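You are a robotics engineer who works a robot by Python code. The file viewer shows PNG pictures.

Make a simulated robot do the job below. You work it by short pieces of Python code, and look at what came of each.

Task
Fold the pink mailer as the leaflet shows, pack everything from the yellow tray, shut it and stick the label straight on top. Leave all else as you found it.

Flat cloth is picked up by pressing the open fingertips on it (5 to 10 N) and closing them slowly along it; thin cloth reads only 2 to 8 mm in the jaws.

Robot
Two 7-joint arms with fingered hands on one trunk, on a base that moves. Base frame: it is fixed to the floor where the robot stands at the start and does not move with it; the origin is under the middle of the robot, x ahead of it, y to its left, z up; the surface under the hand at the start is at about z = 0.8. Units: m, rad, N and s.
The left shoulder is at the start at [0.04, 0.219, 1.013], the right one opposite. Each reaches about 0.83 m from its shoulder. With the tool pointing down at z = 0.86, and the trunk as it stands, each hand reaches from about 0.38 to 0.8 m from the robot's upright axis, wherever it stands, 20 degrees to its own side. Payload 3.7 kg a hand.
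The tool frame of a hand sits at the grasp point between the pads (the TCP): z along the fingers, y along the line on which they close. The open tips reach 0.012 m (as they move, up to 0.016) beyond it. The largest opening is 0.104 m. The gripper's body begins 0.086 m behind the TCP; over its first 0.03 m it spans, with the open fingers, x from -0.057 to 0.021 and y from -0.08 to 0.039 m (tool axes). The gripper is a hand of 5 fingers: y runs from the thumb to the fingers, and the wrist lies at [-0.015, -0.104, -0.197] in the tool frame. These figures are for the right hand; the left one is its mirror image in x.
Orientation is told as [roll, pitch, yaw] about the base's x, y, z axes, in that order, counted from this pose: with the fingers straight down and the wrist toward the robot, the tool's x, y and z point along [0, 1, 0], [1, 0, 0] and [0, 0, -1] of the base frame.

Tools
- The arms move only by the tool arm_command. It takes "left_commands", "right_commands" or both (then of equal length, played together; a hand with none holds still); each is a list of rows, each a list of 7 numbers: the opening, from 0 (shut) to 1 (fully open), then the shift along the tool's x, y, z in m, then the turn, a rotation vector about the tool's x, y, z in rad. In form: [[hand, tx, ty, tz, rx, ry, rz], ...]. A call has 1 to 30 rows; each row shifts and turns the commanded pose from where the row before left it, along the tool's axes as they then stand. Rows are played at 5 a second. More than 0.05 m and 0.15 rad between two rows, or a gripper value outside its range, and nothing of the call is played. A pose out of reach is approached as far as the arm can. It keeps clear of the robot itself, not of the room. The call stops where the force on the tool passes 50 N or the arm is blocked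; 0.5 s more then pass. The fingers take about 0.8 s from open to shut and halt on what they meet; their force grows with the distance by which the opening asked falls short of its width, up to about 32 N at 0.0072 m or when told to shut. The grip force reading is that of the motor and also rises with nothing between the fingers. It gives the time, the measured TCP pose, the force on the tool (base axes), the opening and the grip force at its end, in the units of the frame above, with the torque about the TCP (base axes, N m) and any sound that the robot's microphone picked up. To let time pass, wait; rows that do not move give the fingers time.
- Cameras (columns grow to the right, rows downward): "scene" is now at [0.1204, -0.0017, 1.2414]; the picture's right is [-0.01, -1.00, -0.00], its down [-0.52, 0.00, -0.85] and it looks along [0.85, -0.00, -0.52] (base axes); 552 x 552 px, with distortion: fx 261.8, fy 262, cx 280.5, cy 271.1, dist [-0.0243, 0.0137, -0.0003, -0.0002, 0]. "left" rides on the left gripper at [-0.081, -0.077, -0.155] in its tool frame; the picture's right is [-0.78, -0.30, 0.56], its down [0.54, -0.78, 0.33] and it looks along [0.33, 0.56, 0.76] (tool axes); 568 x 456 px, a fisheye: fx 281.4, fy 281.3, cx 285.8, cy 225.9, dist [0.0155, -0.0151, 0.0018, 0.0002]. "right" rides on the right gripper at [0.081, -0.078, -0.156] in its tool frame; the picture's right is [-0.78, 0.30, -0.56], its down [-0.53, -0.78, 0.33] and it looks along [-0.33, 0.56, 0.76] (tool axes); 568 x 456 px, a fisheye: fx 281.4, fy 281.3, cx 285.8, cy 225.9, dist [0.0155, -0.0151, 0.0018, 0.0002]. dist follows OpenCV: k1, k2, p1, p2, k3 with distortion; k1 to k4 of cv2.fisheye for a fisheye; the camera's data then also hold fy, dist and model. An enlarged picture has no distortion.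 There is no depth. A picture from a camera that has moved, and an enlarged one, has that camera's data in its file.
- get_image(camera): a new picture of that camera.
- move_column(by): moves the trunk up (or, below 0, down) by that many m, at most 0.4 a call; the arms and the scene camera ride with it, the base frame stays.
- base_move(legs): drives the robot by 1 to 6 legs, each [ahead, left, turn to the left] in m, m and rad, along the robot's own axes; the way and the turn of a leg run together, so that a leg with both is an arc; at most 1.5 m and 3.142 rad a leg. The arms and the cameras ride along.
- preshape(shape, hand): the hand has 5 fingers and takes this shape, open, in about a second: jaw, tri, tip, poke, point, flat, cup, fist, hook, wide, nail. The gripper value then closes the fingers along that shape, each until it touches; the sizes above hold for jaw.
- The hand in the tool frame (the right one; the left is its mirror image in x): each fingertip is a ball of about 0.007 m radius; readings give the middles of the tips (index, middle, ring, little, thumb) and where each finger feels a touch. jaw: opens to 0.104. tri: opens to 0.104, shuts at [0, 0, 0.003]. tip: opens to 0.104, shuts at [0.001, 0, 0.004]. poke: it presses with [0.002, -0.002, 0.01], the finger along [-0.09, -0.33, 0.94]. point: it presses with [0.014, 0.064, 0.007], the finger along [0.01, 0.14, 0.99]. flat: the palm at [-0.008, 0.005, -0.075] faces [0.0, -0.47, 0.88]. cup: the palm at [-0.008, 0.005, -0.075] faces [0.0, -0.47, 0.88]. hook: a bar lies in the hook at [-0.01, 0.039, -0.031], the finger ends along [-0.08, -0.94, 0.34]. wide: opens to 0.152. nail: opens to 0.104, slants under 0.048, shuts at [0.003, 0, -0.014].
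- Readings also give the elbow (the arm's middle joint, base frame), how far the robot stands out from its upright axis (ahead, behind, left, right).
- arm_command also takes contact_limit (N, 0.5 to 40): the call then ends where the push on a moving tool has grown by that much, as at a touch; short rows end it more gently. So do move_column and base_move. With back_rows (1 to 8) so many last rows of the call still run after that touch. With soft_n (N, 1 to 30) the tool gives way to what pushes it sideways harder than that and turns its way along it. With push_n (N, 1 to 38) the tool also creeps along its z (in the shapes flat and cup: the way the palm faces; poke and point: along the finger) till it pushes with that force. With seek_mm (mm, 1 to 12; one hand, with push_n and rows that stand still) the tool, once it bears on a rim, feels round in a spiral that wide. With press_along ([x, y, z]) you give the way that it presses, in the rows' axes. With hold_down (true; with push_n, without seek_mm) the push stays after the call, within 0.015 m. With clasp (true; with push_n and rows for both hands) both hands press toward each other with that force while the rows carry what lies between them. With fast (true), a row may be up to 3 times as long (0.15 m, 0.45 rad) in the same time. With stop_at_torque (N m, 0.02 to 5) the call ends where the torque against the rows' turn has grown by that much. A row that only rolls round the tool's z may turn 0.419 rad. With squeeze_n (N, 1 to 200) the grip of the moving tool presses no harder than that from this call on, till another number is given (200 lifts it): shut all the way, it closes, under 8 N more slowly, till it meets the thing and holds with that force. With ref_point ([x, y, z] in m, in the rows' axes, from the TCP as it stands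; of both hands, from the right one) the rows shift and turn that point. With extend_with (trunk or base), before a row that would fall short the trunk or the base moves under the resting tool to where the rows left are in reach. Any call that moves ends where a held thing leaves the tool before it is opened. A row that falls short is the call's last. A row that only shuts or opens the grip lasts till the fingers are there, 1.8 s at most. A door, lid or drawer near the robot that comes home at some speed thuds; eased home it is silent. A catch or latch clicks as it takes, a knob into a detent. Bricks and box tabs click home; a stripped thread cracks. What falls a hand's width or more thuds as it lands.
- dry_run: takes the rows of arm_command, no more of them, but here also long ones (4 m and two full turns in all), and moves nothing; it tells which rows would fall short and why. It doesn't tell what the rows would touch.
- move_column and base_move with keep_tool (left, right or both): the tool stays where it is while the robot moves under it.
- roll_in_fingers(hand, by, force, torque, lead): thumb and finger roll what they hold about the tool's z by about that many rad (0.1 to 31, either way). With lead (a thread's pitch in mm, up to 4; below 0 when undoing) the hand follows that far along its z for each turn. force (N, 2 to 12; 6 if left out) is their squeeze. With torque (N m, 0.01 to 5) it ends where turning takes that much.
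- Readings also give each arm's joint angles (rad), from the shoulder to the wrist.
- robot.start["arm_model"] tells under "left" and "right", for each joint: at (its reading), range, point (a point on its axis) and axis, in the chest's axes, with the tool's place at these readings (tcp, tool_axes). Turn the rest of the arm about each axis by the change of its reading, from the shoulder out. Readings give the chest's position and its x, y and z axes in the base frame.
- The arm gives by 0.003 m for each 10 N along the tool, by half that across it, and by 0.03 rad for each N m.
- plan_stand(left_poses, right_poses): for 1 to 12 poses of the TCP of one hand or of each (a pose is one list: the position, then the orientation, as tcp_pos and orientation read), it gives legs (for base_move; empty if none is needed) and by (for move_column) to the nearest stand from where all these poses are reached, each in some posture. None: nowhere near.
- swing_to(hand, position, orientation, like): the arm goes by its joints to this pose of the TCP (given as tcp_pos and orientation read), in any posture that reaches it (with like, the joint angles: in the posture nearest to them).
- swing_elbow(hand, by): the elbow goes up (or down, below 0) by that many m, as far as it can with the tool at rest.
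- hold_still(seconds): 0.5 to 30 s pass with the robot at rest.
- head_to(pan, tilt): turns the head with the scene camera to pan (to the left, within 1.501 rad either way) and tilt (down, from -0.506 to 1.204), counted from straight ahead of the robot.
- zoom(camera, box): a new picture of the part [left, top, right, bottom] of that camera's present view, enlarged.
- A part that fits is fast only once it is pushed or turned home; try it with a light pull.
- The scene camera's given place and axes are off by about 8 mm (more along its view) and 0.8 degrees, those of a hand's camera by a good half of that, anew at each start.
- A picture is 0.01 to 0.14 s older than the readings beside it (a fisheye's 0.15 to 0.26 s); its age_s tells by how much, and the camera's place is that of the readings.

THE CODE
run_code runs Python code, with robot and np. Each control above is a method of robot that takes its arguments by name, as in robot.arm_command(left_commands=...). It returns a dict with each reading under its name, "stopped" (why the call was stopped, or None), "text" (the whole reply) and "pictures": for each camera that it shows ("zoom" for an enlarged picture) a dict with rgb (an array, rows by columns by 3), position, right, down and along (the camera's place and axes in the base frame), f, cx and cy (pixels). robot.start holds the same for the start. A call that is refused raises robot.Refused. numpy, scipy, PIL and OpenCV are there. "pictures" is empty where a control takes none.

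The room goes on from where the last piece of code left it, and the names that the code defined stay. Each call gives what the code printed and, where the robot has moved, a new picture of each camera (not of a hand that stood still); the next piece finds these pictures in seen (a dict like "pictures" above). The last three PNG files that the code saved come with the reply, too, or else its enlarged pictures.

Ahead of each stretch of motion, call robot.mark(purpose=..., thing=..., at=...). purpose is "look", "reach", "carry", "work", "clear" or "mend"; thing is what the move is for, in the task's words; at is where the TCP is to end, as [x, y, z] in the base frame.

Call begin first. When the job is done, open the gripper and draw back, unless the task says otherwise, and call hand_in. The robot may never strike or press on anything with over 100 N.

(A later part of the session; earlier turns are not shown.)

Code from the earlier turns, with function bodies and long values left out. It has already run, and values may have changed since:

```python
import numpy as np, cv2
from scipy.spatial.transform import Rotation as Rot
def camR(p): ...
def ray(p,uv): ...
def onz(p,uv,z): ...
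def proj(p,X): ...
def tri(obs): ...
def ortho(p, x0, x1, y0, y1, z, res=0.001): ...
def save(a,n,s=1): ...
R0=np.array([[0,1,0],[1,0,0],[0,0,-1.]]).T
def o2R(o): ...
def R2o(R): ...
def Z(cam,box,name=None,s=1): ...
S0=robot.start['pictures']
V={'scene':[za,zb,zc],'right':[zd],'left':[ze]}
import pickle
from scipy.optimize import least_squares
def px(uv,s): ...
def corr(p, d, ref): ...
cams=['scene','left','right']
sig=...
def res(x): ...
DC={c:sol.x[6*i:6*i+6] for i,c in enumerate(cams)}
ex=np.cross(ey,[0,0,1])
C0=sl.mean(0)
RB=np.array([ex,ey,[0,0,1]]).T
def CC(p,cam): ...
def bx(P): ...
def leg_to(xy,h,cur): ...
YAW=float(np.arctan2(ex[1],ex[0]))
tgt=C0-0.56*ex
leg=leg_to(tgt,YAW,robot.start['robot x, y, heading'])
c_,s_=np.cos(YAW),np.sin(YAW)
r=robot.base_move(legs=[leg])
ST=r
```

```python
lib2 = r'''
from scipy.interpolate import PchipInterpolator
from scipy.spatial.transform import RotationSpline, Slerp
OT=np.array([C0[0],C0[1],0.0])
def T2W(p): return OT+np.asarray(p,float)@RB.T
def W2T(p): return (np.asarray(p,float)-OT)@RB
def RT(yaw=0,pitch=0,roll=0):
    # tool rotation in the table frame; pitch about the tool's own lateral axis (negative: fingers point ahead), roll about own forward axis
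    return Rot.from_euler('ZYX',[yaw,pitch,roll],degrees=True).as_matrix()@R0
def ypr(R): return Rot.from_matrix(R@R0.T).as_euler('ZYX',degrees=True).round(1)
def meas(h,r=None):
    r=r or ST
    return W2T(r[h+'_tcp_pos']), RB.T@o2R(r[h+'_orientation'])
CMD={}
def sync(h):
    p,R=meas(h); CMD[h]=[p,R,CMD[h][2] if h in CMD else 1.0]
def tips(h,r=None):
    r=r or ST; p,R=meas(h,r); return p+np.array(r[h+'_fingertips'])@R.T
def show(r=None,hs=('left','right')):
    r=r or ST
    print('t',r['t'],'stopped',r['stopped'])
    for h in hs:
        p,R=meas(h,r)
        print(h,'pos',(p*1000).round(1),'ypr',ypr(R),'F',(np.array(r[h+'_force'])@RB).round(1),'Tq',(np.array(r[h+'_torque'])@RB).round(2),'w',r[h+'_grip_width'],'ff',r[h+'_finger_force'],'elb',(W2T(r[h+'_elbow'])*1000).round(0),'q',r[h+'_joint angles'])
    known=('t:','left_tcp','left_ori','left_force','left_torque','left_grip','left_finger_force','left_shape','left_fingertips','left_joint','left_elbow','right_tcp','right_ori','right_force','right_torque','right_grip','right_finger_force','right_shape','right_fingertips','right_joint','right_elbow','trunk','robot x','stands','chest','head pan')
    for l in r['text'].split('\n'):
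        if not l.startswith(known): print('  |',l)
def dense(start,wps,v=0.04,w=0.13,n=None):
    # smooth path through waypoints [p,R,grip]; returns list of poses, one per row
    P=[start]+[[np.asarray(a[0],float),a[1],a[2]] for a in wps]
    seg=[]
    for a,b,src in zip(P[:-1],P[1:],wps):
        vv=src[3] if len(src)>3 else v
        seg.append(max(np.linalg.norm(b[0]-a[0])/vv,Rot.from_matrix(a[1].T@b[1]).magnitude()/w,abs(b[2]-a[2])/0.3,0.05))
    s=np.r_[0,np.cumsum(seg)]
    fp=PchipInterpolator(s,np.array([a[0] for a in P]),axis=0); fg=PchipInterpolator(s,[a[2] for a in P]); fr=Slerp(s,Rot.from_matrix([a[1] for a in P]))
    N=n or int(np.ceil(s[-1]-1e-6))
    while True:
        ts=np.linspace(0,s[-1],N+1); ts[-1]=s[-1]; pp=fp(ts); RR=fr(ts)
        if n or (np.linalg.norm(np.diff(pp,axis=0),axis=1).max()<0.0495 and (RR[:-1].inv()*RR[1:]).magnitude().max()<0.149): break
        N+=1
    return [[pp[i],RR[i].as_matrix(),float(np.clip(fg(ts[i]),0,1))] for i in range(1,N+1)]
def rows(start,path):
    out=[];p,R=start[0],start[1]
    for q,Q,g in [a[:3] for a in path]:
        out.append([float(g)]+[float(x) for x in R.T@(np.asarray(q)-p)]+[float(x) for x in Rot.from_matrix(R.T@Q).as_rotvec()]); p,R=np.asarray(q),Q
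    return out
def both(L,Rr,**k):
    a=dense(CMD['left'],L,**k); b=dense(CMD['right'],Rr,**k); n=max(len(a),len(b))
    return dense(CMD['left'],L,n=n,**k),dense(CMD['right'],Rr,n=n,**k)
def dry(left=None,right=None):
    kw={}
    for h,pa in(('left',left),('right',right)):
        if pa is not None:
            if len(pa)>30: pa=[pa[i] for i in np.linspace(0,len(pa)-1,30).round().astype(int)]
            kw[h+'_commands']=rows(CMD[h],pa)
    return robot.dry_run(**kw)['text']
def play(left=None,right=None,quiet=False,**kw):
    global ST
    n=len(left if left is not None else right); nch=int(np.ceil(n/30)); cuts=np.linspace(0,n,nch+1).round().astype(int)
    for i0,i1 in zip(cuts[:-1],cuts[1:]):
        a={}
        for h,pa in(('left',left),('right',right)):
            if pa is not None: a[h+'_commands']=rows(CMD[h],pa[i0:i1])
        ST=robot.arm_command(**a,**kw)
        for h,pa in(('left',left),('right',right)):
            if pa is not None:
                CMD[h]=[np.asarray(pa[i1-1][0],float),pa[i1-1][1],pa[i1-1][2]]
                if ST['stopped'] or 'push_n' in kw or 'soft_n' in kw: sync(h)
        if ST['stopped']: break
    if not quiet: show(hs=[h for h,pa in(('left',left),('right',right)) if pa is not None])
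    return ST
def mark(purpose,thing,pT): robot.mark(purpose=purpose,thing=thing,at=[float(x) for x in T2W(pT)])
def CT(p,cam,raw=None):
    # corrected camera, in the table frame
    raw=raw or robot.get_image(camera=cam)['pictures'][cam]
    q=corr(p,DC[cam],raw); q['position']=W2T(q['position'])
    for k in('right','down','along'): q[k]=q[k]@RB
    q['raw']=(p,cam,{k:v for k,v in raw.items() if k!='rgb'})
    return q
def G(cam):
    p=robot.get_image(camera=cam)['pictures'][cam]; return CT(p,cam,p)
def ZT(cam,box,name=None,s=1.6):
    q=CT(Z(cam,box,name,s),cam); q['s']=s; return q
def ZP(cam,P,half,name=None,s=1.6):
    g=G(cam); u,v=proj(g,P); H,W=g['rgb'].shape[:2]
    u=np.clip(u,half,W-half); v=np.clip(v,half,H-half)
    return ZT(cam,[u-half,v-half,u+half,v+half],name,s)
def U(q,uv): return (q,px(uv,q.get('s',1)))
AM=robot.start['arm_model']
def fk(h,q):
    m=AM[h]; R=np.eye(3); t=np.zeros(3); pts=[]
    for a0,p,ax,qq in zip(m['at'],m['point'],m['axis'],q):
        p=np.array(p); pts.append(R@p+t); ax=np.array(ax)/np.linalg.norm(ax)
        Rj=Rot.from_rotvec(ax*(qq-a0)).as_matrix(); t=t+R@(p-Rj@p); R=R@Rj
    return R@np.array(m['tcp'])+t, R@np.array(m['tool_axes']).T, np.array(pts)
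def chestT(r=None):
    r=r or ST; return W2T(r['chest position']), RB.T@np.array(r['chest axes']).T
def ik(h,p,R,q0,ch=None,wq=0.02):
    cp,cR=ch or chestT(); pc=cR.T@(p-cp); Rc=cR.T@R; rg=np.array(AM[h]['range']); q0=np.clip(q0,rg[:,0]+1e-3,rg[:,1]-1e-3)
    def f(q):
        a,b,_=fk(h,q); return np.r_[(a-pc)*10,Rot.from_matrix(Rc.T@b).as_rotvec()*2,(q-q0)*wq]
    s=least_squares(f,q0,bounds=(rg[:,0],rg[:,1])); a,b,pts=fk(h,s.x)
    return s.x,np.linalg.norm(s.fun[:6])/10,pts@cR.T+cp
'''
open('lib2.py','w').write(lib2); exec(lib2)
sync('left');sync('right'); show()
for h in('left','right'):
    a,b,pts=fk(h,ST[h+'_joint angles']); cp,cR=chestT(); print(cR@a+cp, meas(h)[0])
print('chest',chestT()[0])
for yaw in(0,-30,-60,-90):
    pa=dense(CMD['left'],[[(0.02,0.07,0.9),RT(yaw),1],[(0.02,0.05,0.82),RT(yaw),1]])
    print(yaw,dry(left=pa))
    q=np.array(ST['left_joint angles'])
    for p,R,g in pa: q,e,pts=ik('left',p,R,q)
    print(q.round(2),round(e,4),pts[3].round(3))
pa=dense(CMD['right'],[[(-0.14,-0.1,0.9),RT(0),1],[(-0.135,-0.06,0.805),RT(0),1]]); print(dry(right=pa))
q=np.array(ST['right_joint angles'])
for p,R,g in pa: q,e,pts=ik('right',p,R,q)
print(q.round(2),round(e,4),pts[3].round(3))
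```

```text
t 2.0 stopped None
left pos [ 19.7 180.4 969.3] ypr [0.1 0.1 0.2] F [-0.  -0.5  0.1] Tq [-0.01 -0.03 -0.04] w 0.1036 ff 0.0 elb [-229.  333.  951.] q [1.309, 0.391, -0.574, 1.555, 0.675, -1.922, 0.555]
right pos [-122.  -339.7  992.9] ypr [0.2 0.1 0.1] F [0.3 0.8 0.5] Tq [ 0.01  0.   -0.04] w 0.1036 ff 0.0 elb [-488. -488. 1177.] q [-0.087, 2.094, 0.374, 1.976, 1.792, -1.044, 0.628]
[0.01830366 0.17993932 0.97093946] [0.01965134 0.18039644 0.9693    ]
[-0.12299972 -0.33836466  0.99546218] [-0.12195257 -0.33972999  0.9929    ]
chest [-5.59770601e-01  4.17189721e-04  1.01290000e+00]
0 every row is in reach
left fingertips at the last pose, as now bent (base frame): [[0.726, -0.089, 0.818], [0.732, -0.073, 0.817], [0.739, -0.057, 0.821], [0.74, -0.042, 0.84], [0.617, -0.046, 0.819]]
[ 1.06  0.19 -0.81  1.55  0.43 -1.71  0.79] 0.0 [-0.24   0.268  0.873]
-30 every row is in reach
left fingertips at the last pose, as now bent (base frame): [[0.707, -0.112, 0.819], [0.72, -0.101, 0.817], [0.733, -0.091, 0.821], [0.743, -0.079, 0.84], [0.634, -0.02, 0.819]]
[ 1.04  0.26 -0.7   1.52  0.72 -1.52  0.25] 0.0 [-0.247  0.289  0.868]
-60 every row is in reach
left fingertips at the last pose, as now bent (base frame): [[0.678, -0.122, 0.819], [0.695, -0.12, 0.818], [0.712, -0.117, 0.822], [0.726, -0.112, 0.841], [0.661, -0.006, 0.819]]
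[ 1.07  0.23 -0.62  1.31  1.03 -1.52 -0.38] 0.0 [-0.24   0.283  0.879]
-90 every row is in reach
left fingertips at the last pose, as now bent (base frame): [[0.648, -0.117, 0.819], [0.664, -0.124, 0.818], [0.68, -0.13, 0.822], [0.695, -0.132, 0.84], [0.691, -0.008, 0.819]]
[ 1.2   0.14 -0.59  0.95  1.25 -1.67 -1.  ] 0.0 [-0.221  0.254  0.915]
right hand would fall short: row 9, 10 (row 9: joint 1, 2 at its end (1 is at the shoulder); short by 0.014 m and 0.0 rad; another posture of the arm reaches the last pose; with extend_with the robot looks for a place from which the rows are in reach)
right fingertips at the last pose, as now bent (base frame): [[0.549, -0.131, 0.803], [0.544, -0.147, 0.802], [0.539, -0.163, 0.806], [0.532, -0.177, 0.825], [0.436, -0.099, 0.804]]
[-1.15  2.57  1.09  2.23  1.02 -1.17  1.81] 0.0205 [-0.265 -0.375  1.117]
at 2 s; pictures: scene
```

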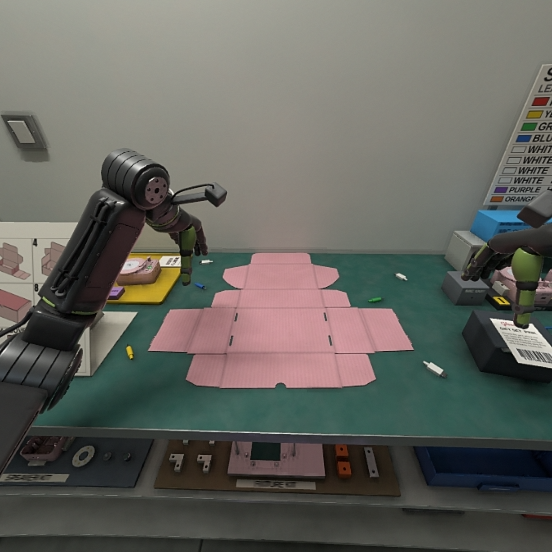

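```python
def ikbest(h,p,R,dz=0,dxy=(0,0),seeds=None,ch=None):
    cp,cR=ch or chestT(); cp=cp+[dxy[0],dxy[1],dz]; rg=np.array(AM[h]['range']); mid=rg.mean(1); half=np.diff(rg,axis=1)[:,0]/2
    pc=cR.T@(np.array(p)-cp); Rc=cR.T@R; best=None
    for q0 in seeds or ([0.7,0.7,-0.8,1.4,0.8,-1.2,0.3],[0.7,0.7,0.8,1.4,-0.8,-1.2,-0.3],[0.7,0.7,-0.8,1.4,-0.8,-1.2,0.3],[0.7,0.7,0.8,1.4,0.8,-1.2,0.3]):
        def f(q):
            a,b,_=fk(h,q); return np.r_[(a-pc)*30,Rot.from_matrix(Rc.T@b).as_rotvec()*6,((q-mid)/half)**2*0.1]
        s=least_squares(f,q0,bounds=(rg[:,0],rg[:,1]))
        if best is None or s.cost<best.cost: best=s
    a,b,pts=fk(h,best.x)
    return best.x,np.linalg.norm(a-pc),pts@cR.T+cp
for dz in(0.1,0.18):
    print('dz',dz)
    for h,p,R in [('left',(0,0.05,0.815),RT(-75)),('left',(0,0.05,0.815),RT(-30)),('right',(-0.135,-0.06,0.81),RT(0)),('right',(0.14,-0.14,0.81),RT(0)),('right',(0,-0.27,0.81),RT(90)),('right',(0,-0.1,0.98),RT(90)),('right',(0,-0.06,0.85),RT(90)),('left',(0,0.27,0.81),RT(-90))]:
        q,e,pts=ikbest(h,p,R,dz); print(h,p,ypr(R),q.round(2),round(e,4),pts[3].round(3))
```

```text
dz 0.1
left (0, 0.05, 0.815) [-75.   0.   0.] [ 1.13  0.4  -1.11  1.22  1.48 -1.15 -0.68] 0.0 [-0.248  0.329  0.993]
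left (0, 0.05, 0.815) [-30.   0.   0.] [ 1.12  0.48 -1.25  1.56  0.86 -1.09  0.54] 0.0 [-0.257  0.351  0.994]
right (-0.135, -0.06, 0.81) [0. 0. 0.] [ 1.14  0.55 -1.5   2.12  0.54 -1.6   1.52] 0.0 [-0.265 -0.367  0.999]
right (0.14, -0.14, 0.81) [0. 0. 0.] [ 1.21  0.27 -1.13  0.87  0.73 -1.04  0.61] 0.0 [-0.227 -0.285  1.011]
right (0, -0.27, 0.81) [90.  0.  0.] [ 1.13  0.65 -0.96  0.89  1.74 -1.51 -1.45] 0.0 [-0.278 -0.395  1.011]
right (0, -0.1, 0.98) [90.  0.  0.] [ 1.47  0.46 -1.13  1.11  1.83 -1.5  -0.92] 0.0 [-0.229 -0.343  1.093]
right (0, -0.06, 0.85) [90.  0.  0.] [ 1.22  0.38 -1.11  1.09  1.66 -1.32 -0.99] 0.0 [-0.234 -0.317  1.019]
left (0, 0.27, 0.81) [-90.   0.   0.] [ 1.13  0.64 -0.96  0.89  1.73 -1.51 -1.45] 0.0 [-0.278  0.396  1.011]
dz 0.18
left (0, 0.05, 0.815) [-75.   0.   0.] [ 0.98  0.33 -1.06  1.08  1.41 -1.07 -0.83] 0.0 [-0.262  0.308  1.032]
left (0, 0.05, 0.815) [-30.   0.   0.] [ 0.92  0.42 -1.17  1.44  0.72 -0.98  0.45] 0.0 [-0.28   0.333  1.021]
right (-0.135, -0.06, 0.81) [0. 0. 0.] [ 0.6   0.46 -1.13  1.99  0.15 -1.55  1.17] 0.0 [-0.349 -0.343  0.957]
right (0.14, -0.14, 0.81) [0. 0. 0.] [ 1.09  0.17 -1.06  0.66  0.64 -0.86  0.55] 0.0 [-0.236 -0.255  1.057]
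right (0, -0.27, 0.81) [90.  0.  0.] [ 1.01  0.53 -0.85  0.68  1.61 -1.46 -1.63] 0.0 [-0.274 -0.364  1.056]
right (0, -0.1, 0.98) [90.  0.  0.] [ 1.31  0.47 -1.11  1.14  1.75 -1.41 -0.99] 0.0 [-0.237 -0.346  1.127]
right (0, -0.06, 0.85) [90.  0.  0.] [ 1.08  0.32 -1.06  0.98  1.58 -1.26 -1.13] 0.0 [-0.245 -0.3    1.058]
left (0, 0.27, 0.81) [-90.   0.   0.] [ 1.02  0.52 -0.85  0.68  1.61 -1.46 -1.63] 0.0 [-0.274  0.365  1.055]
at 2 s; pictures: none, as the robot has not moved
```

```python
mark('reach','pink mailer',(0.01,0.05,0.818))
ST=robot.move_column(by=0.14); sync('left'); sync('right'); show()
pa=dense(CMD['left'],[[(0.01,0.065,0.92),RT(-75),1],[(0.01,0.05,0.835),RT(-90),1,0.025]])
print(dry(left=pa))
q=np.array(ST['left_joint angles'])
for p,R,g in pa:
    q,e,pts=ik('left',p,R,q); print(p.round(3),q.round(2),round(e,4),pts[3].round(3),pts[5].round(3))
```

```text
t 4.2 stopped None
left pos [  20.3  179.7 1108.3] ypr [0.2 0.2 0.2] F [0.1 0.3 0.8] Tq [-0.02  0.03 -0.02] w 0.1036 ff 0.0 elb [-230.  336. 1091.] q [1.311, 0.393, -0.574, 1.557, 0.675, -1.923, 0.557]
right pos [-120.6 -338.4 1131.8] ypr [0.2 0.2 0.2] F [-1.1 -0.1  0. ] Tq [ 0.    0.   -0.01] w 0.1036 ff 0.0 elb [-488. -486. 1316.] q [-0.084, 2.093, 0.37, 1.977, 1.792, -1.042, 0.63]
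every row is in reach
left fingertips at the last pose, as now bent (base frame): [[0.639, -0.114, 0.834], [0.655, -0.12, 0.833], [0.67, -0.126, 0.837], [0.686, -0.128, 0.856], [0.682, -0.005, 0.835]]
[0.019 0.164 1.094] [ 1.27  0.39 -0.57  1.57  0.72 -1.87  0.48] 0.0 [-0.23   0.331  1.079] [-0.083  0.191  1.292]
[0.017 0.149 1.079] [ 1.23  0.38 -0.57  1.58  0.77 -1.82  0.4 ] 0.0 [-0.233  0.329  1.068] [-0.08   0.189  1.276]
[0.016 0.136 1.063] [ 1.2   0.38 -0.57  1.58  0.82 -1.76  0.3 ] 0.0 [-0.235  0.328  1.058] [-0.076  0.187  1.26 ]
[0.014 0.123 1.045] [ 1.16  0.37 -0.57  1.57  0.86 -1.71  0.2 ] 0.0 [-0.238  0.326  1.048] [-0.07   0.186  1.243]
[0.013 0.111 1.028] [ 1.13  0.36 -0.58  1.55  0.91 -1.66  0.08] 0.0 [-0.241  0.323  1.038] [-0.063  0.184  1.225]
[0.012 0.1   1.009] [ 1.1   0.35 -0.58  1.52  0.97 -1.62 -0.04] 0.0 [-0.243  0.32   1.03 ] [-0.054  0.182  1.206]
[0.011 0.091 0.99 ] [ 1.08  0.34 -0.59  1.48  1.02 -1.58 -0.18] 0.0 [-0.245  0.316  1.022] [-0.044  0.18   1.187]
[0.011 0.082 0.97 ] [ 1.06  0.32 -0.6   1.42  1.07 -1.55 -0.32] 0.0 [-0.246  0.311  1.016] [-0.033  0.178  1.167]
[0.01  0.074 0.95 ] [ 1.04  0.3  -0.61  1.35  1.12 -1.53 -0.47] 0.0 [-0.247  0.304  1.011] [-0.021  0.175  1.147]
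[0.01  0.068 0.929] [ 1.04  0.28 -0.62  1.28  1.17 -1.52 -0.63] 0.0 [-0.246  0.296  1.008] [-0.008  0.171  1.126]
[0.01  0.062 0.908] [ 1.03  0.25 -0.64  1.2   1.2  -1.51 -0.76] 0.0 [-0.246  0.289  1.005] [0.002 0.167 1.105]
[0.01  0.057 0.885] [ 1.02  0.23 -0.65  1.13  1.21 -1.5  -0.87] 0.0 [-0.246  0.281  1.001] [0.01  0.163 1.082]
[0.01  0.053 0.86 ] [ 1.01  0.2  -0.67  1.05  1.23 -1.48 -1.  ] 0.0 [-0.246  0.272  0.997] [0.017 0.158 1.057]
[0.01  0.05  0.835] [ 1.01  0.17 -0.68  0.95  1.24 -1.47 -1.13] 0.0 [-0.245  0.262  0.996] [0.025 0.154 1.032]
at 4 s; pictures: scene, right, left
```

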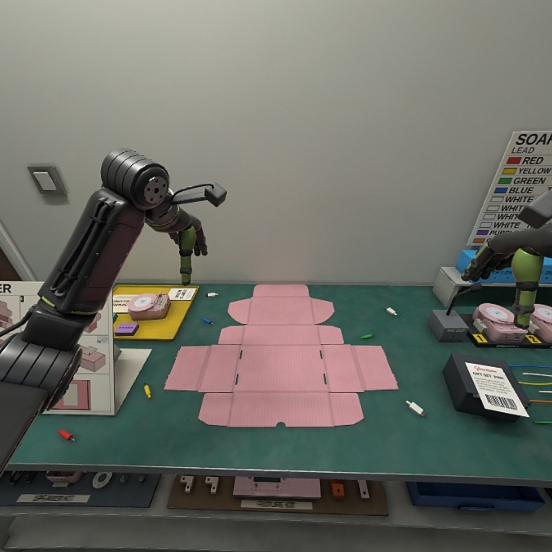

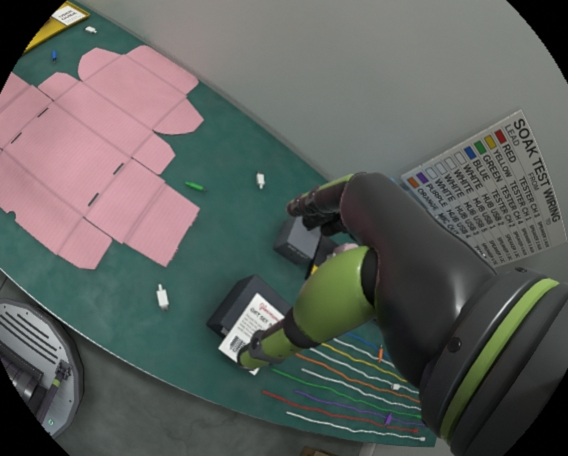

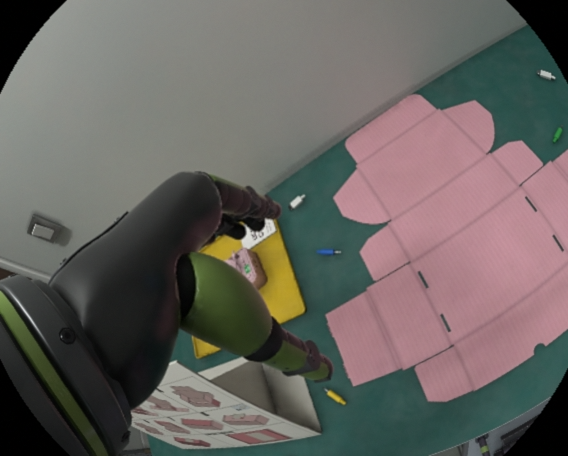

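```python
CAL=[]
def grab(cam,pts,half):
    out=[]
    for P in pts: out.append(ZP(cam,P,half))
    return out
zt=0.8064
pts=[(0,0.2,zt),(0,-0.2,zt),(-0.1,0.1,zt),(-0.1,-0.1,zt),(0.2,0.1,zt),(0.2,-0.1,zt)]
CAL+=grab('scene',pts,48)+grab('left',pts,70)+grab('right',pts[1:2]+pts[3:4]+pts[5:6],60)
tr_s=ZT('scene',[105,265,205,365],'z1.png',1.8)
tr_l=ZT('left',[185,200,325,365],'z2.png',1.6)
lb_s=ZT('scene',[438,335,538,435],'z3.png',1.8)
lb_r=ZT('right',[205,280,305,380])
S2={c:G(c) for c in('scene','left','right')}
```

```text
at 4 s; pictures: z1.png, z2.png, z3.png
```

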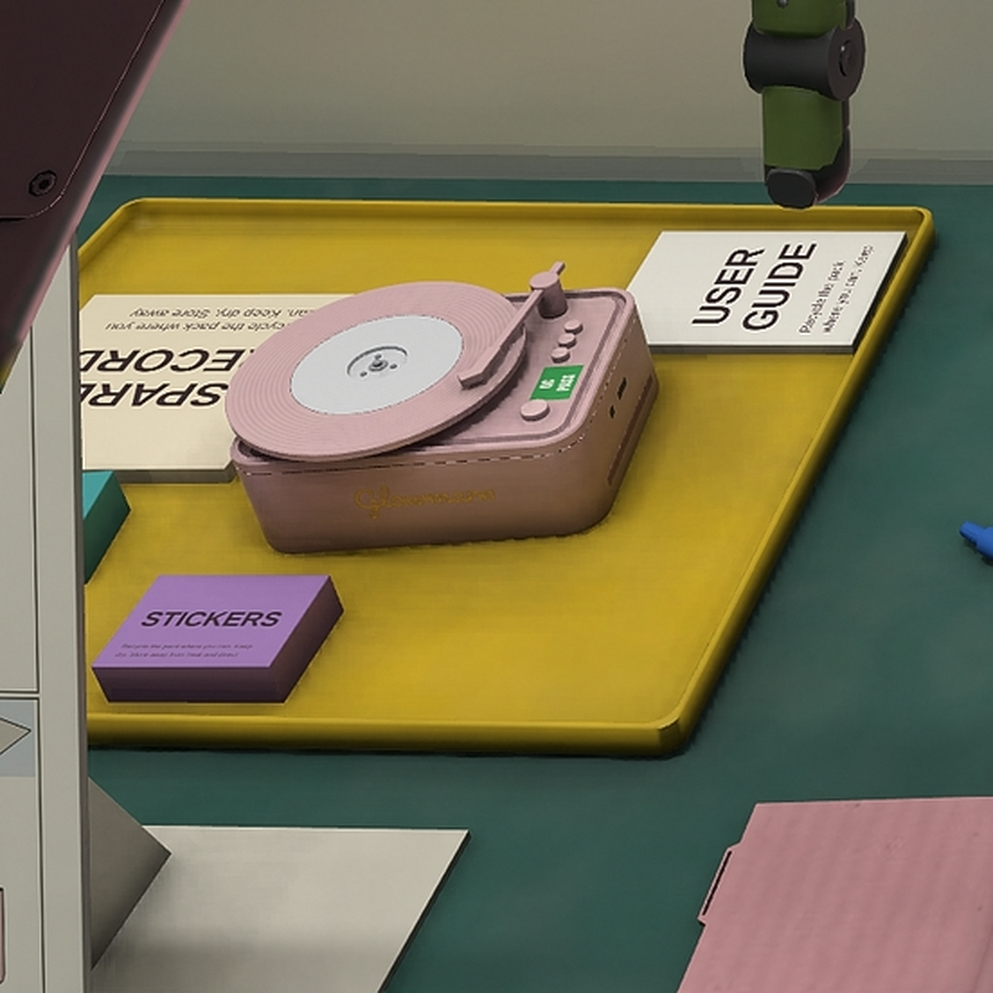

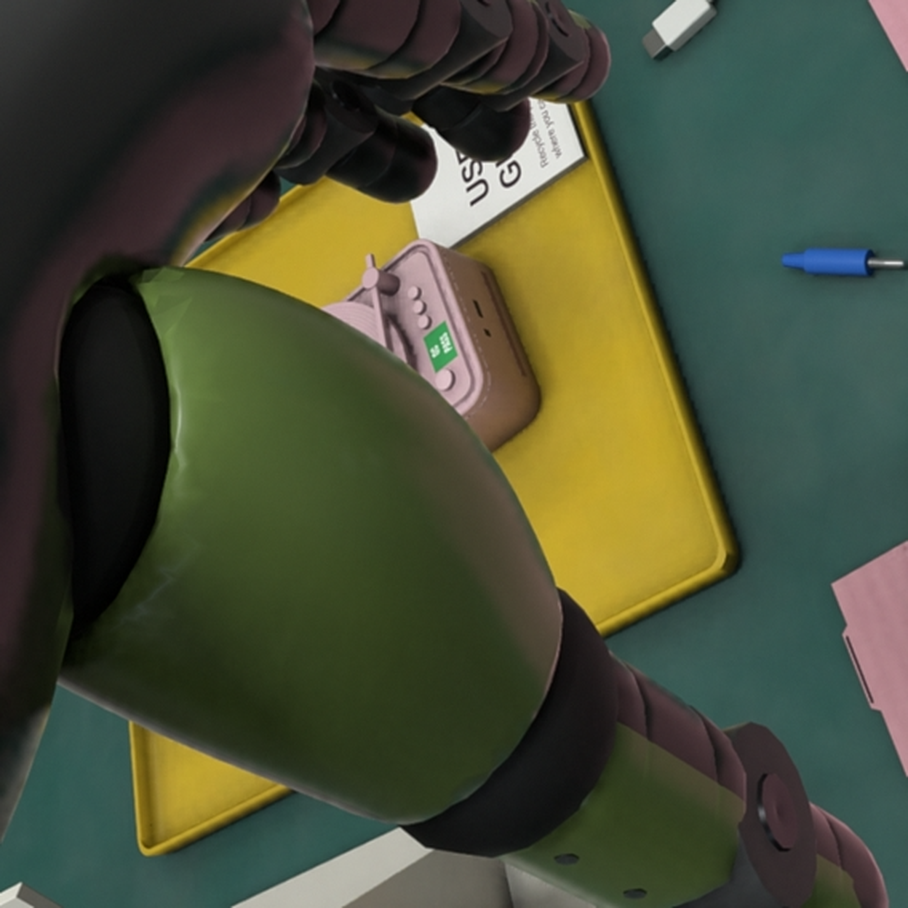

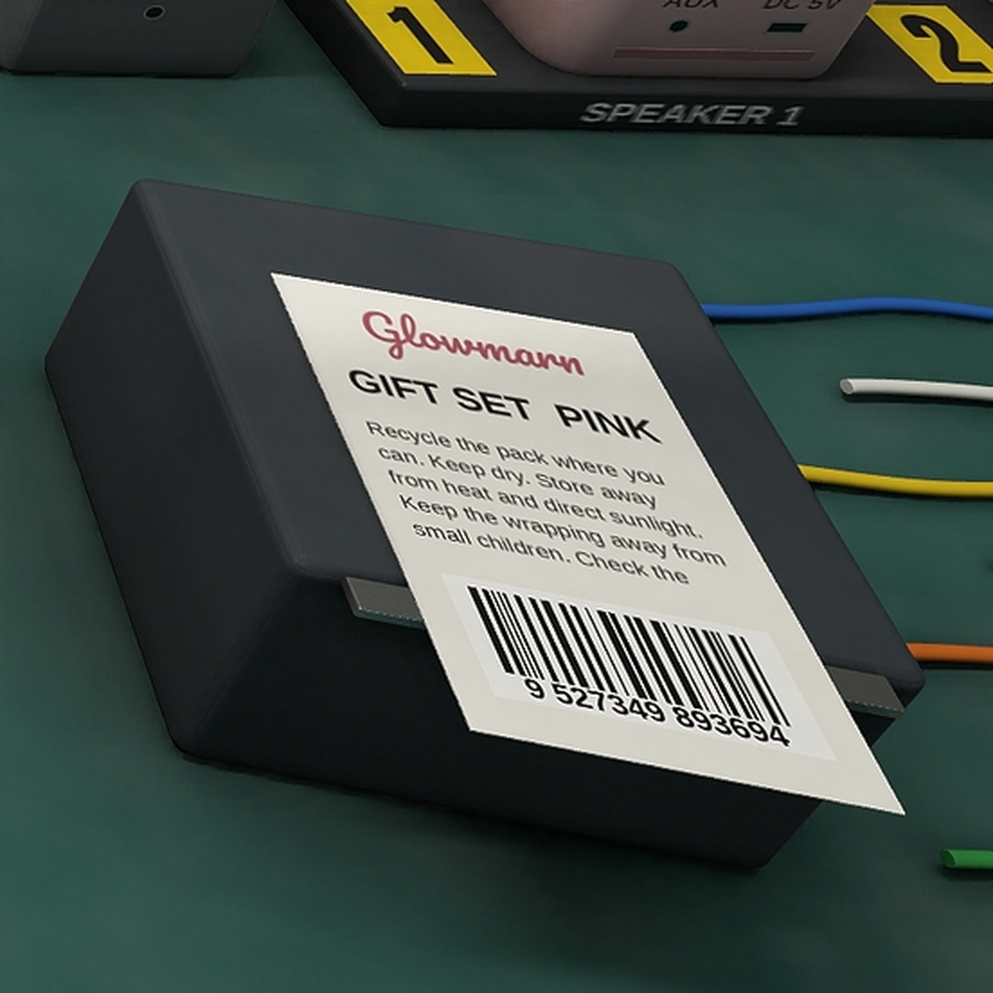

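```python
mark('reach','pink mailer',(0.01,0.05,0.818))
play(left=pa)
pb=dense(CMD['left'],[[(0.01,0.05,0.805),RT(-90),1]],v=0.004)
play(left=pb,contact_limit=4)
print((tips('left')*1000).round(1))
```

```text
t 8.0 stopped None
left pos [  9.3  51.1 836.2] ypr [-90.1   0.2  -0.1] F [-0.   0.1  0. ] Tq [ 0.03  0.   -0.01] w 0.1036 ff 0.1 elb [-245.  269.  997.] q [1.023, 0.19, -0.73, 0.953, 1.288, -1.452, -1.115]
  | left joints allow a turn about the tool's z of: [0.524, -3.142]
t 10.2 stopped stopped in row 8 (left hand): the force on the tool changed by as much as was asked; the commanded pose now lies on the row's line, as far along as the tool got
left pos [  9.3  49.6 814. ] ypr [-90.1  -0.3  -0.1] F [-1.1  0.4  1.3] Tq [-0.07 -0.02 -0.03] w 0.1035 ff 0.0 elb [-249.  266.  992.] q [0.993, 0.18, -0.726, 0.915, 1.283, -1.417, -1.162]
  | left_touch: [-, [0.0092, 0.0616, 0.0123], -, -, -]
  | left joints allow a turn about the tool's z of: [0.349, -2.967]
  | stopped in row 8 (left hand): the force on the tool changed by as much as was asked; the commanded pose now lies on the row's line, as far along as the tool got
[[  3.1  -8.1 810. ]
 [ 19.8  -9.  810.5]
 [ 37.1 -10.6 814.3]
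 [ 52.6  -7.5 833.6]
 [  9.4 108.7 811.6]]
at 10 s; pictures: scene, left
```

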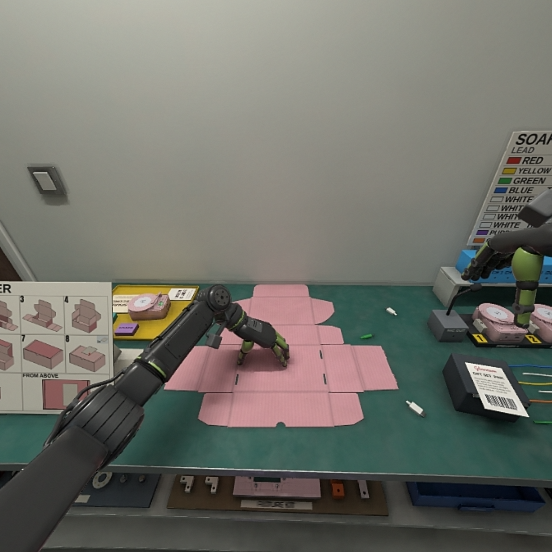

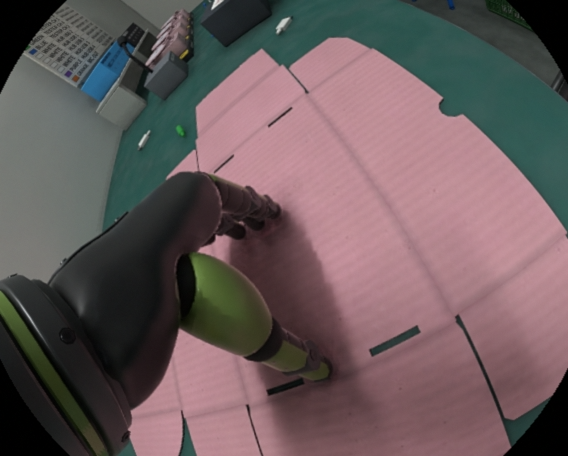

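```python
CAL+=grab('left',[(0,-0.11,zt),(-0.1,-0.12,zt),(-0.1,0.1,zt),(-0.1,0.0,zt)],80)
mark('look','leaflet',meas('left')[0])
ST=robot.head_to(pan=0.5,tilt=0.7)
g=G('scene'); print(proj(g,[(-0.127,0.375,0.8),(-0.127,0.7,0.8),(-0.05,0.375,1.05),(-0.05,0.7,1.05)]))
```

```text
[[233.59029418 320.68996344]
 [152.10879784 282.13469476]
 [239.99359154 229.34684552]
 [144.98538398 200.27178787]]
at 12 s; pictures: scene, 111_zoom.png, 114_zoom.png, 117_zoom.png
```

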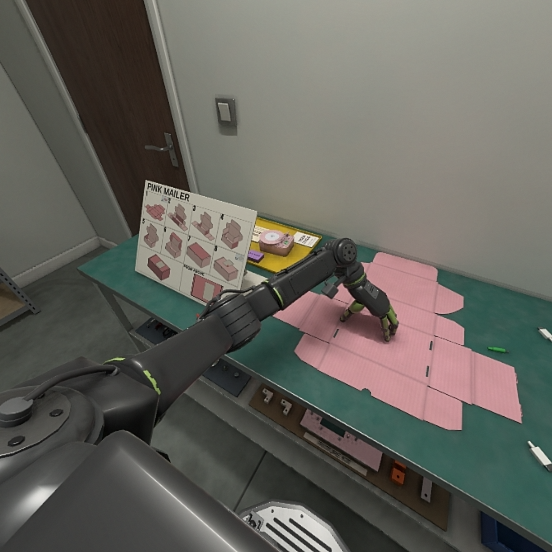

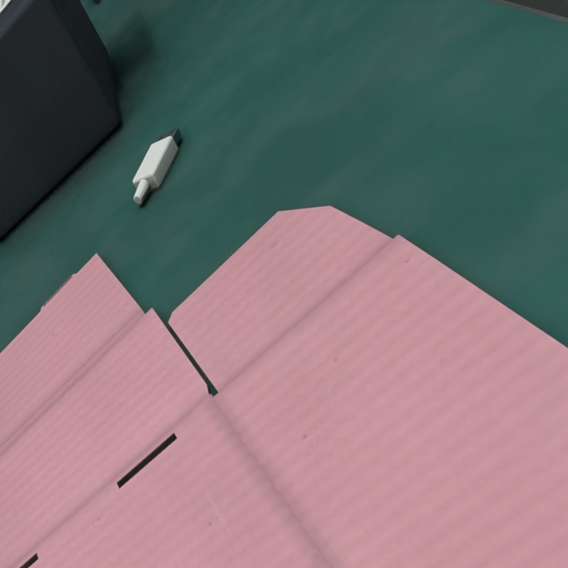

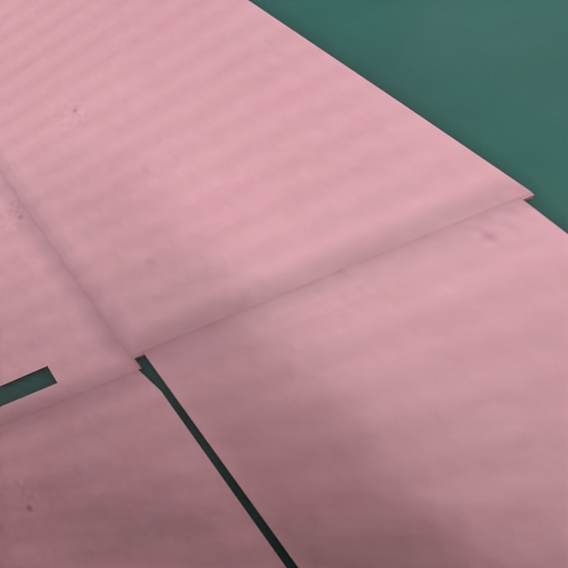

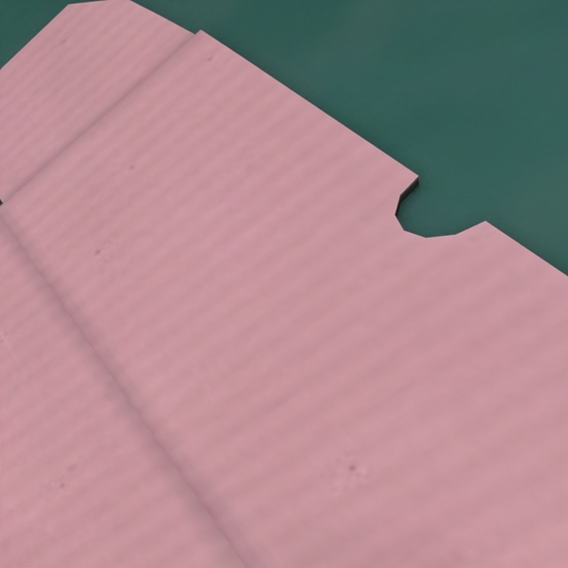

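```python
lf1=ZT('scene',[128,172,264,308],'z1.png',1.9); lf2=ZT('scene',[133,178,223,268],'z2.png',1.9); lf3=ZT('scene',[168,212,258,302],'z3.png',1.9)
tr_s2=ZT('scene',[238,200,330,292])
CAL+=grab('scene',[(0,-0.2,zt),(-0.1,0.1,zt),(-0.1,-0.1,zt),(0.2,-0.1,zt)],48)
```

```text
at 12 s; pictures: z1.png, z2.png, z3.png
```

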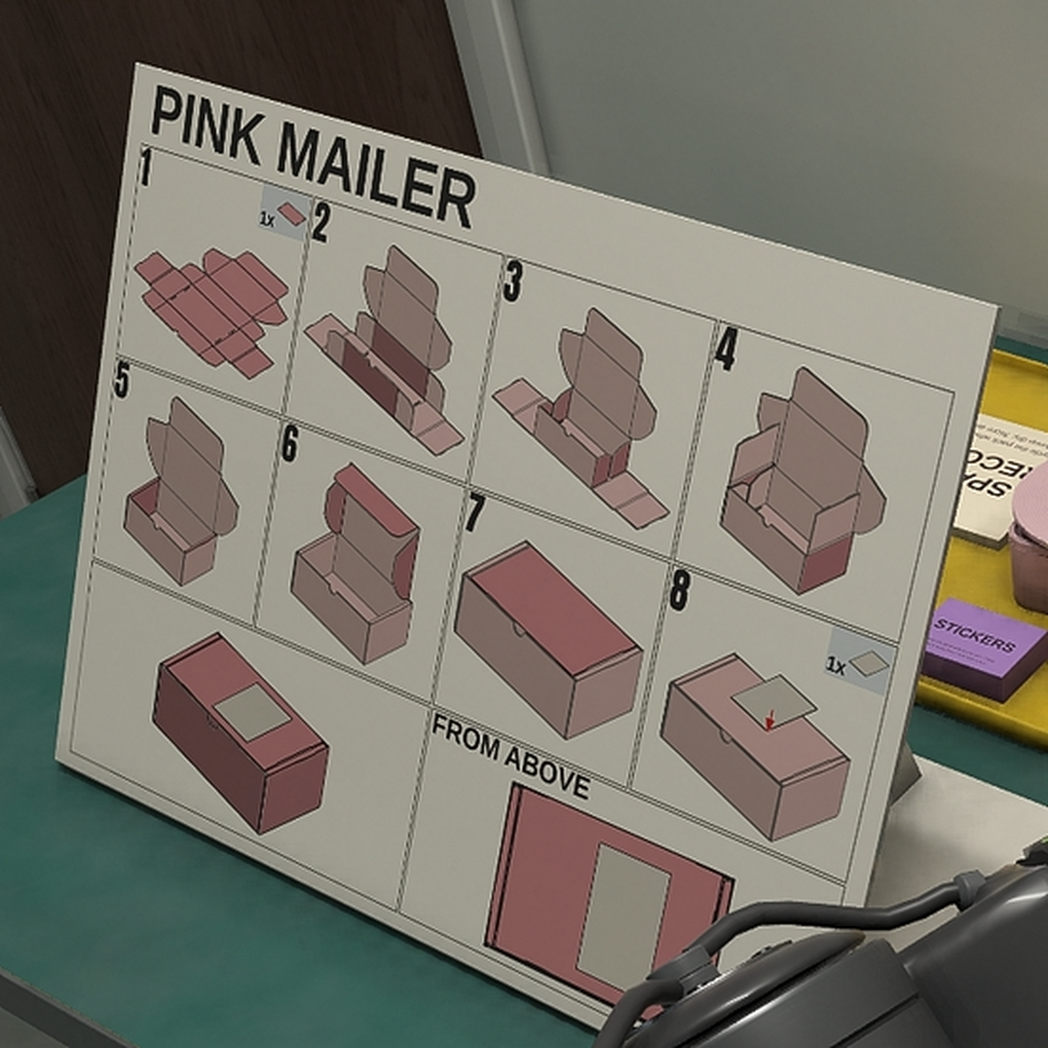

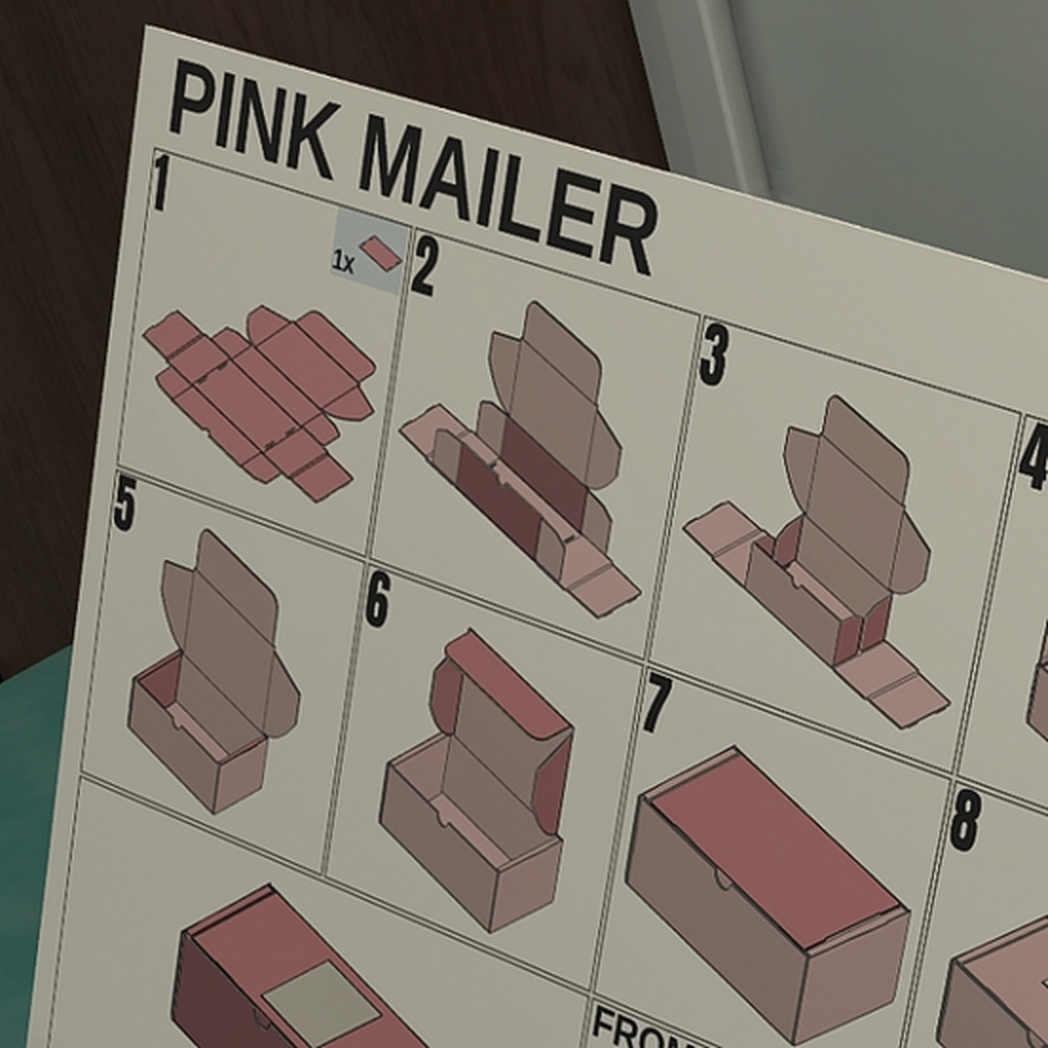

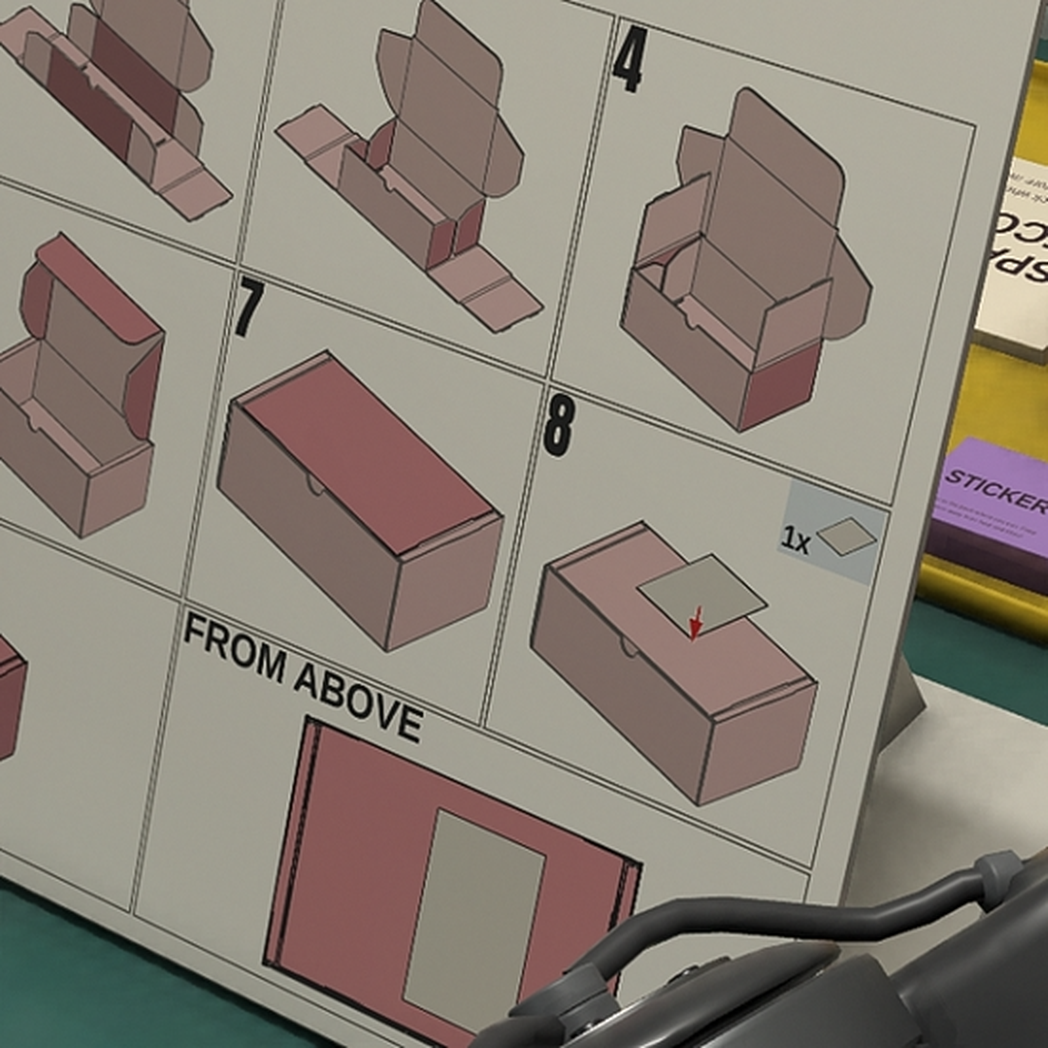

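```python
from scipy.ndimage import map_coordinates
ALL=[(p,c,S0[c]) for c in V for p in V[c]]+[q['raw'] for q in CAL]
P0=dict(iw=67.3,io=285.5,sp=206,eo=182.5,e1=137.3,e2=149.8,e2y=158,e3=151.5,fw=154.5,fy=114.3,s0=23.6,s1=53.7,si=108.3,so=112.5,wo=179,w1=217.2,w2=265.6,w3=293,wy=106,ow=74.3,tk=368)
keys=list(P0)
def edges(P):
    E=[]
    for s in(1,-1):
        for t in(1,-1):
            E+=[((t*P['iw'],s*215),(t*P['iw'],s*280),(0,s*240)),((t*85,s*P['eo']),(t*133,s*P['eo']),(t*100,s*150)),((t*P['e1'],s*P['eo']),(t*P['e2'],s*P['e2y']),(t*100,s*150)),
                ((t*P['s0'],s*P['si']),(t*P['s1'],s*P['si']),(0,0)),((t*P['s0'],s*P['so']),(t*P['s1'],s*P['so']),(0,s*200)),((t*P['ow'],s*188),(t*P['ow'],s*198),(0,s*190))]
        E+=[((-18,s*P['io']),(18,s*P['io']),(0,0)),((-P['fw'],s*18),(-P['fw'],s*110),(0,0)),((-P['e2'],s*P['e2y']),(-P['e3'],s*118),(0,s*140)),((222,s*P['wo']),(262,s*P['wo']),(240,0)),((P['w2'],s*P['wo']),(P['w3'],s*P['wy']),(240,s*120)),((P['tk'],s*5),(P['tk'],s*70),(0,0))]
    return np.array(E,float)/1000
def toW(xy,pose,z=0.802):
    c,s=np.cos(pose[2]),np.sin(pose[2]); xy=np.asarray(xy)
    return np.stack([pose[0]+c*xy[...,0]-s*xy[...,1],pose[1]+s*xy[...,0]+c*xy[...,1],np.full(xy.shape[:-1],z)],-1)
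def measure(x,rng):
    D={c:x[6*i:6*i+6] for i,c in enumerate(cams)}; pose=x[18:21]; E=edges(dict(zip(keys,x[21:]*1000))); M=[]
    for k,(p,c,raw) in enumerate(ALL):
        q=corr(p,D[c],raw); im=p['rgb'].astype(float); H,W=im.shape[:2]
        for j,(a,b,ins) in enumerate(E):
            A3,B3=toW(a,pose,zcur),toW(b,pose,zcur)
            if min((A3-q['position'])@q['along'],(B3-q['position'])@q['along'])<0.05: continue
            d=(b-a)/np.linalg.norm(b-a); n=np.array([-d[1],d[0]]); n*=-np.sign(n@(ins-a))
            for t in np.linspace(0.15,0.85,5):
                o=np.linspace(-rng,rng,81); P3=toW(a+(b-a)*t+o[:,None]*n,pose,zcur); uv=proj(q,P3)
                if uv.min()<2 or uv[:,0].max()>W-3 or uv[:,1].max()>H-3: continue
                Rr=map_coordinates(im[...,0],uv.T[::-1],order=1); Gg=map_coordinates(im[...,1],uv.T[::-1],order=1)
                if not(Rr[0]>130 and Rr[0]-Gg[0]>30): continue
                lo=Rr.min()
                if lo>85: continue
                th=(Rr[:8].mean()+lo)/2; i=np.argmax(Rr<th)
                if i<4: continue
                f=(Rr[i-1]-th)/(Rr[i-1]-Rr[i]); M.append((k,j,*(uv[i-1]+f*(uv[i]-uv[i-1]))))
    return np.array(M)
def res2(x,M,zc):
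    D={c:x[6*i:6*i+6] for i,c in enumerate(cams)}; pose=x[18:21]; E=edges(dict(zip(keys,x[21:]*1000))); r=[]
    for k in np.unique(M[:,0]).astype(int):
        p,c,raw=ALL[k]; q=corr(p,D[c],raw); m=M[M[:,0]==k]; j=m[:,1].astype(int)
        a=toW(E[j,0],pose,zc)-q['position']; b=toW(E[j,1],pose,zc)-q['position']; n=np.cross(a,b); n/=np.linalg.norm(n,axis=1,keepdims=True)
        r.append((ray(q,m[:,2:])*n).sum(1)/0.002)
    r+=[D[c]/sig[c] for c in cams]+[(x[21:]-np.array(list(P0.values()))/1000)/0.005]
    return np.concatenate(r)
x=np.r_[np.concatenate([DC[c] for c in cams]),C0[0],C0[1],YAW,np.array(list(P0.values()))/1000]
zcur=0.8064
for it,rng in enumerate((0.006,0.004,0.003,0.0025)):
    M=measure(x,rng); s_=least_squares(res2,x,args=(M,0.802),loss='cauchy',x_scale=0.001); x=s_.x; zcur=0.802
    print(len(M),np.median(abs(s_.fun[:len(M)]))*0.002, np.mean(abs(s_.fun[:len(M)])>2))
print({c:x[6*i:6*i+6].round(4) for i,c in enumerate(cams)},x[18:21],W2T([x[18],x[19],0]),np.degrees(x[20]-YAW)); print(dict(zip(keys,(x[21:]*1000).round(1))))
for k in np.unique(M[:,0]).astype(int): 
    rr=s_.fun[:len(M)][M[:,0]==k]; print(k,ALL[k][1],len(rr),round(np.median(abs(rr))*2,2),end=' | ')
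```

```text
1807 0.00021951161050780266 0.004980630879911455
1893 0.00022147878414385813 0.0
1899 0.00021999640749365001 0.0
1900 0.00021944618603406477 0.0
{'scene': array([ 0.0022,  0.0011, -0.0126, -0.0128, -0.0059,  0.0024]), 'left': array([0.0009, 0.0009, 0.0078, 0.0091, 0.0006, 0.001 ]), 'right': array([-0.    ,  0.0006, -0.0034, -0.0033,  0.0028, -0.0044])} [ 0.64086966 -0.10572188 -0.32360067] [0.00217586 0.0007138  0.        ] -0.09523664771777435
{'iw': np.float64(69.9), 'io': np.float64(288.6), 'sp': np.float64(206.0), 'eo': np.float64(184.4), 'e1': np.float64(138.8), 'e2': np.float64(151.7), 'e2y': np.float64(159.5), 'e3': np.float64(154.6), 'fw': np.float64(156.7), 'fy': np.float64(114.3), 's0': np.float64(23.6), 's1': np.float64(53.7), 'si': np.float64(109.2), 'so': np.float64(113.7), 'wo': np.float64(180.5), 'w1': np.float64(217.2), 'w2': np.float64(268.4), 'w3': np.float64(294.8), 'wy': np.float64(106.6), 'ow': np.float64(75.4), 'tk': np.float64(368.0)}
0 scene 75 0.09 | 1 scene 71 0.12 | 2 scene 75 0.08 | 3 scene 45 0.05 | 4 scene 45 0.09 | 5 scene 42 0.11 | 6 right 48 1.04 | 7 right 76 0.29 | 8 right 81 0.29 | 9 right 46 0.3 | 10 right 50 0.4 | 11 right 16 0.68 | 12 right 37 0.42 | 13 right 46 0.21 | 14 left 65 0.29 | 15 left 35 0.21 | 16 left 34 0.75 | 17 left 22 0.44 | 18 left 35 0.37 | 19 scene 60 0.08 | 20 scene 60 0.19 | 21 scene 39 0.07 | 22 scene 41 0.12 | 23 scene 36 0.09 | 24 scene 35 0.18 | 25 left 55 0.61 | 26 left 49 0.23 | 27 left 49 0.22 | 28 left 52 0.23 | 29 left 20 0.56 | 30 left 35 0.41 | 31 right 64 0.98 | 32 right 45 1.19 | 33 right 36 0.68 | 34 left 53 0.36 | 35 left 44 0.36 | 36 left 7 0.93 | 37 left 11 0.18 | 38 scene 54 0.13 | 39 scene 38 0.24 | 40 scene 38 0.15 | 41 scene 35 0.12 |
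at 12 s; pictures: none, as the robot has not moved
```

```python
DC={c:x[6*i:6*i+6].copy() for i,c in enumerate(cams)}; BP=dict(zip(keys,x[21:]))
C0_old,RB_old=C0.copy(),RB.copy()
C0=np.array([x[18],x[19],0.802]); YAW=float(x[20]); RB=Rot.from_euler('z',YAW).as_matrix(); OT=np.array([C0[0],C0[1],0.])
pickle.dump((DC,BP,C0,YAW),open('cal.pkl','wb'))
sync('left');sync('right')
mark('work','pink mailer',(0.007,0.049,0.812))
play(left=[CMD['left']]*3,push_n=10,hold_down=True)
mark('reach','pink mailer',(-0.145,-0.07,0.85))
ST=robot.head_to(pan=0.0,tilt=0.8)
ST=robot.preshape(shape='nail',hand='right'); show(); print(ST['right_fingertips'])
q,e,pts=ikbest('right',(-0.145,-0.07,0.85),RT(0)); print(q.round(2),e,pts[3])
```

```text
t 12.5 stopped None
left pos [  6.6  50.3 813.6] ypr [-90.1  -1.1   0.3] F [-1.5  2.7  9.9] Tq [-0.59 -0.05 -0.08] w 0.1042 ff 0.0 elb [-254.  263.  994.] q [0.993, 0.176, -0.719, 0.895, 1.29, -1.408, -1.185]
  | left_mean force: [-0.78, 1.93, 6.74]
  | left_still pressing with: 10
  | left_touch: [-, [0.0095, 0.0619, 0.0113], -, -, [0.0, -0.0594, 0.009]]
  | right_mean force: [0.09, 0.28, -0.1]
  | left joints allow a turn about the tool's z of: [0.349, -2.967]
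t 14.7 stopped None
left pos [  7.   49.9 812.9] ypr [-90.3  -1.3   0.3] F [-1.9  3.6  9.5] Tq [-0.49 -0.03 -0.13] w 0.1041 ff 0.1 elb [-254.  263.  994.] q [0.991, 0.178, -0.719, 0.901, 1.292, -1.41, -1.187]
right pos [-122.1 -340.3 1133.3] ypr [0.3 0.1 0.1] F [ 0.4  0.3 -0.4] Tq [ 0.01 -0.03  0.02] w 0.1031 ff 0.1 elb [-491. -487. 1316.] q [-0.089, 2.096, 0.374, 1.974, 1.794, -1.042, 0.627]
  | left_still pressing with: 10
  | left_touch: [-, [0.0089, 0.062, 0.0125], -, -, -]
[[-0.0001, 0.0576, 0.0026], [-0.0089, -0.0033, -0.0447], [-0.0252, -0.007, -0.0529], [-0.0362, -0.0091, -0.057], [-0.0003, -0.0583, 0.0023]]
[ 1.13  0.59 -1.49  2.17  0.53 -1.61  1.52] 4.115636736176482e-05 [-0.27336521 -0.37741537  1.03717572]
at 15 s; pictures: scene
```

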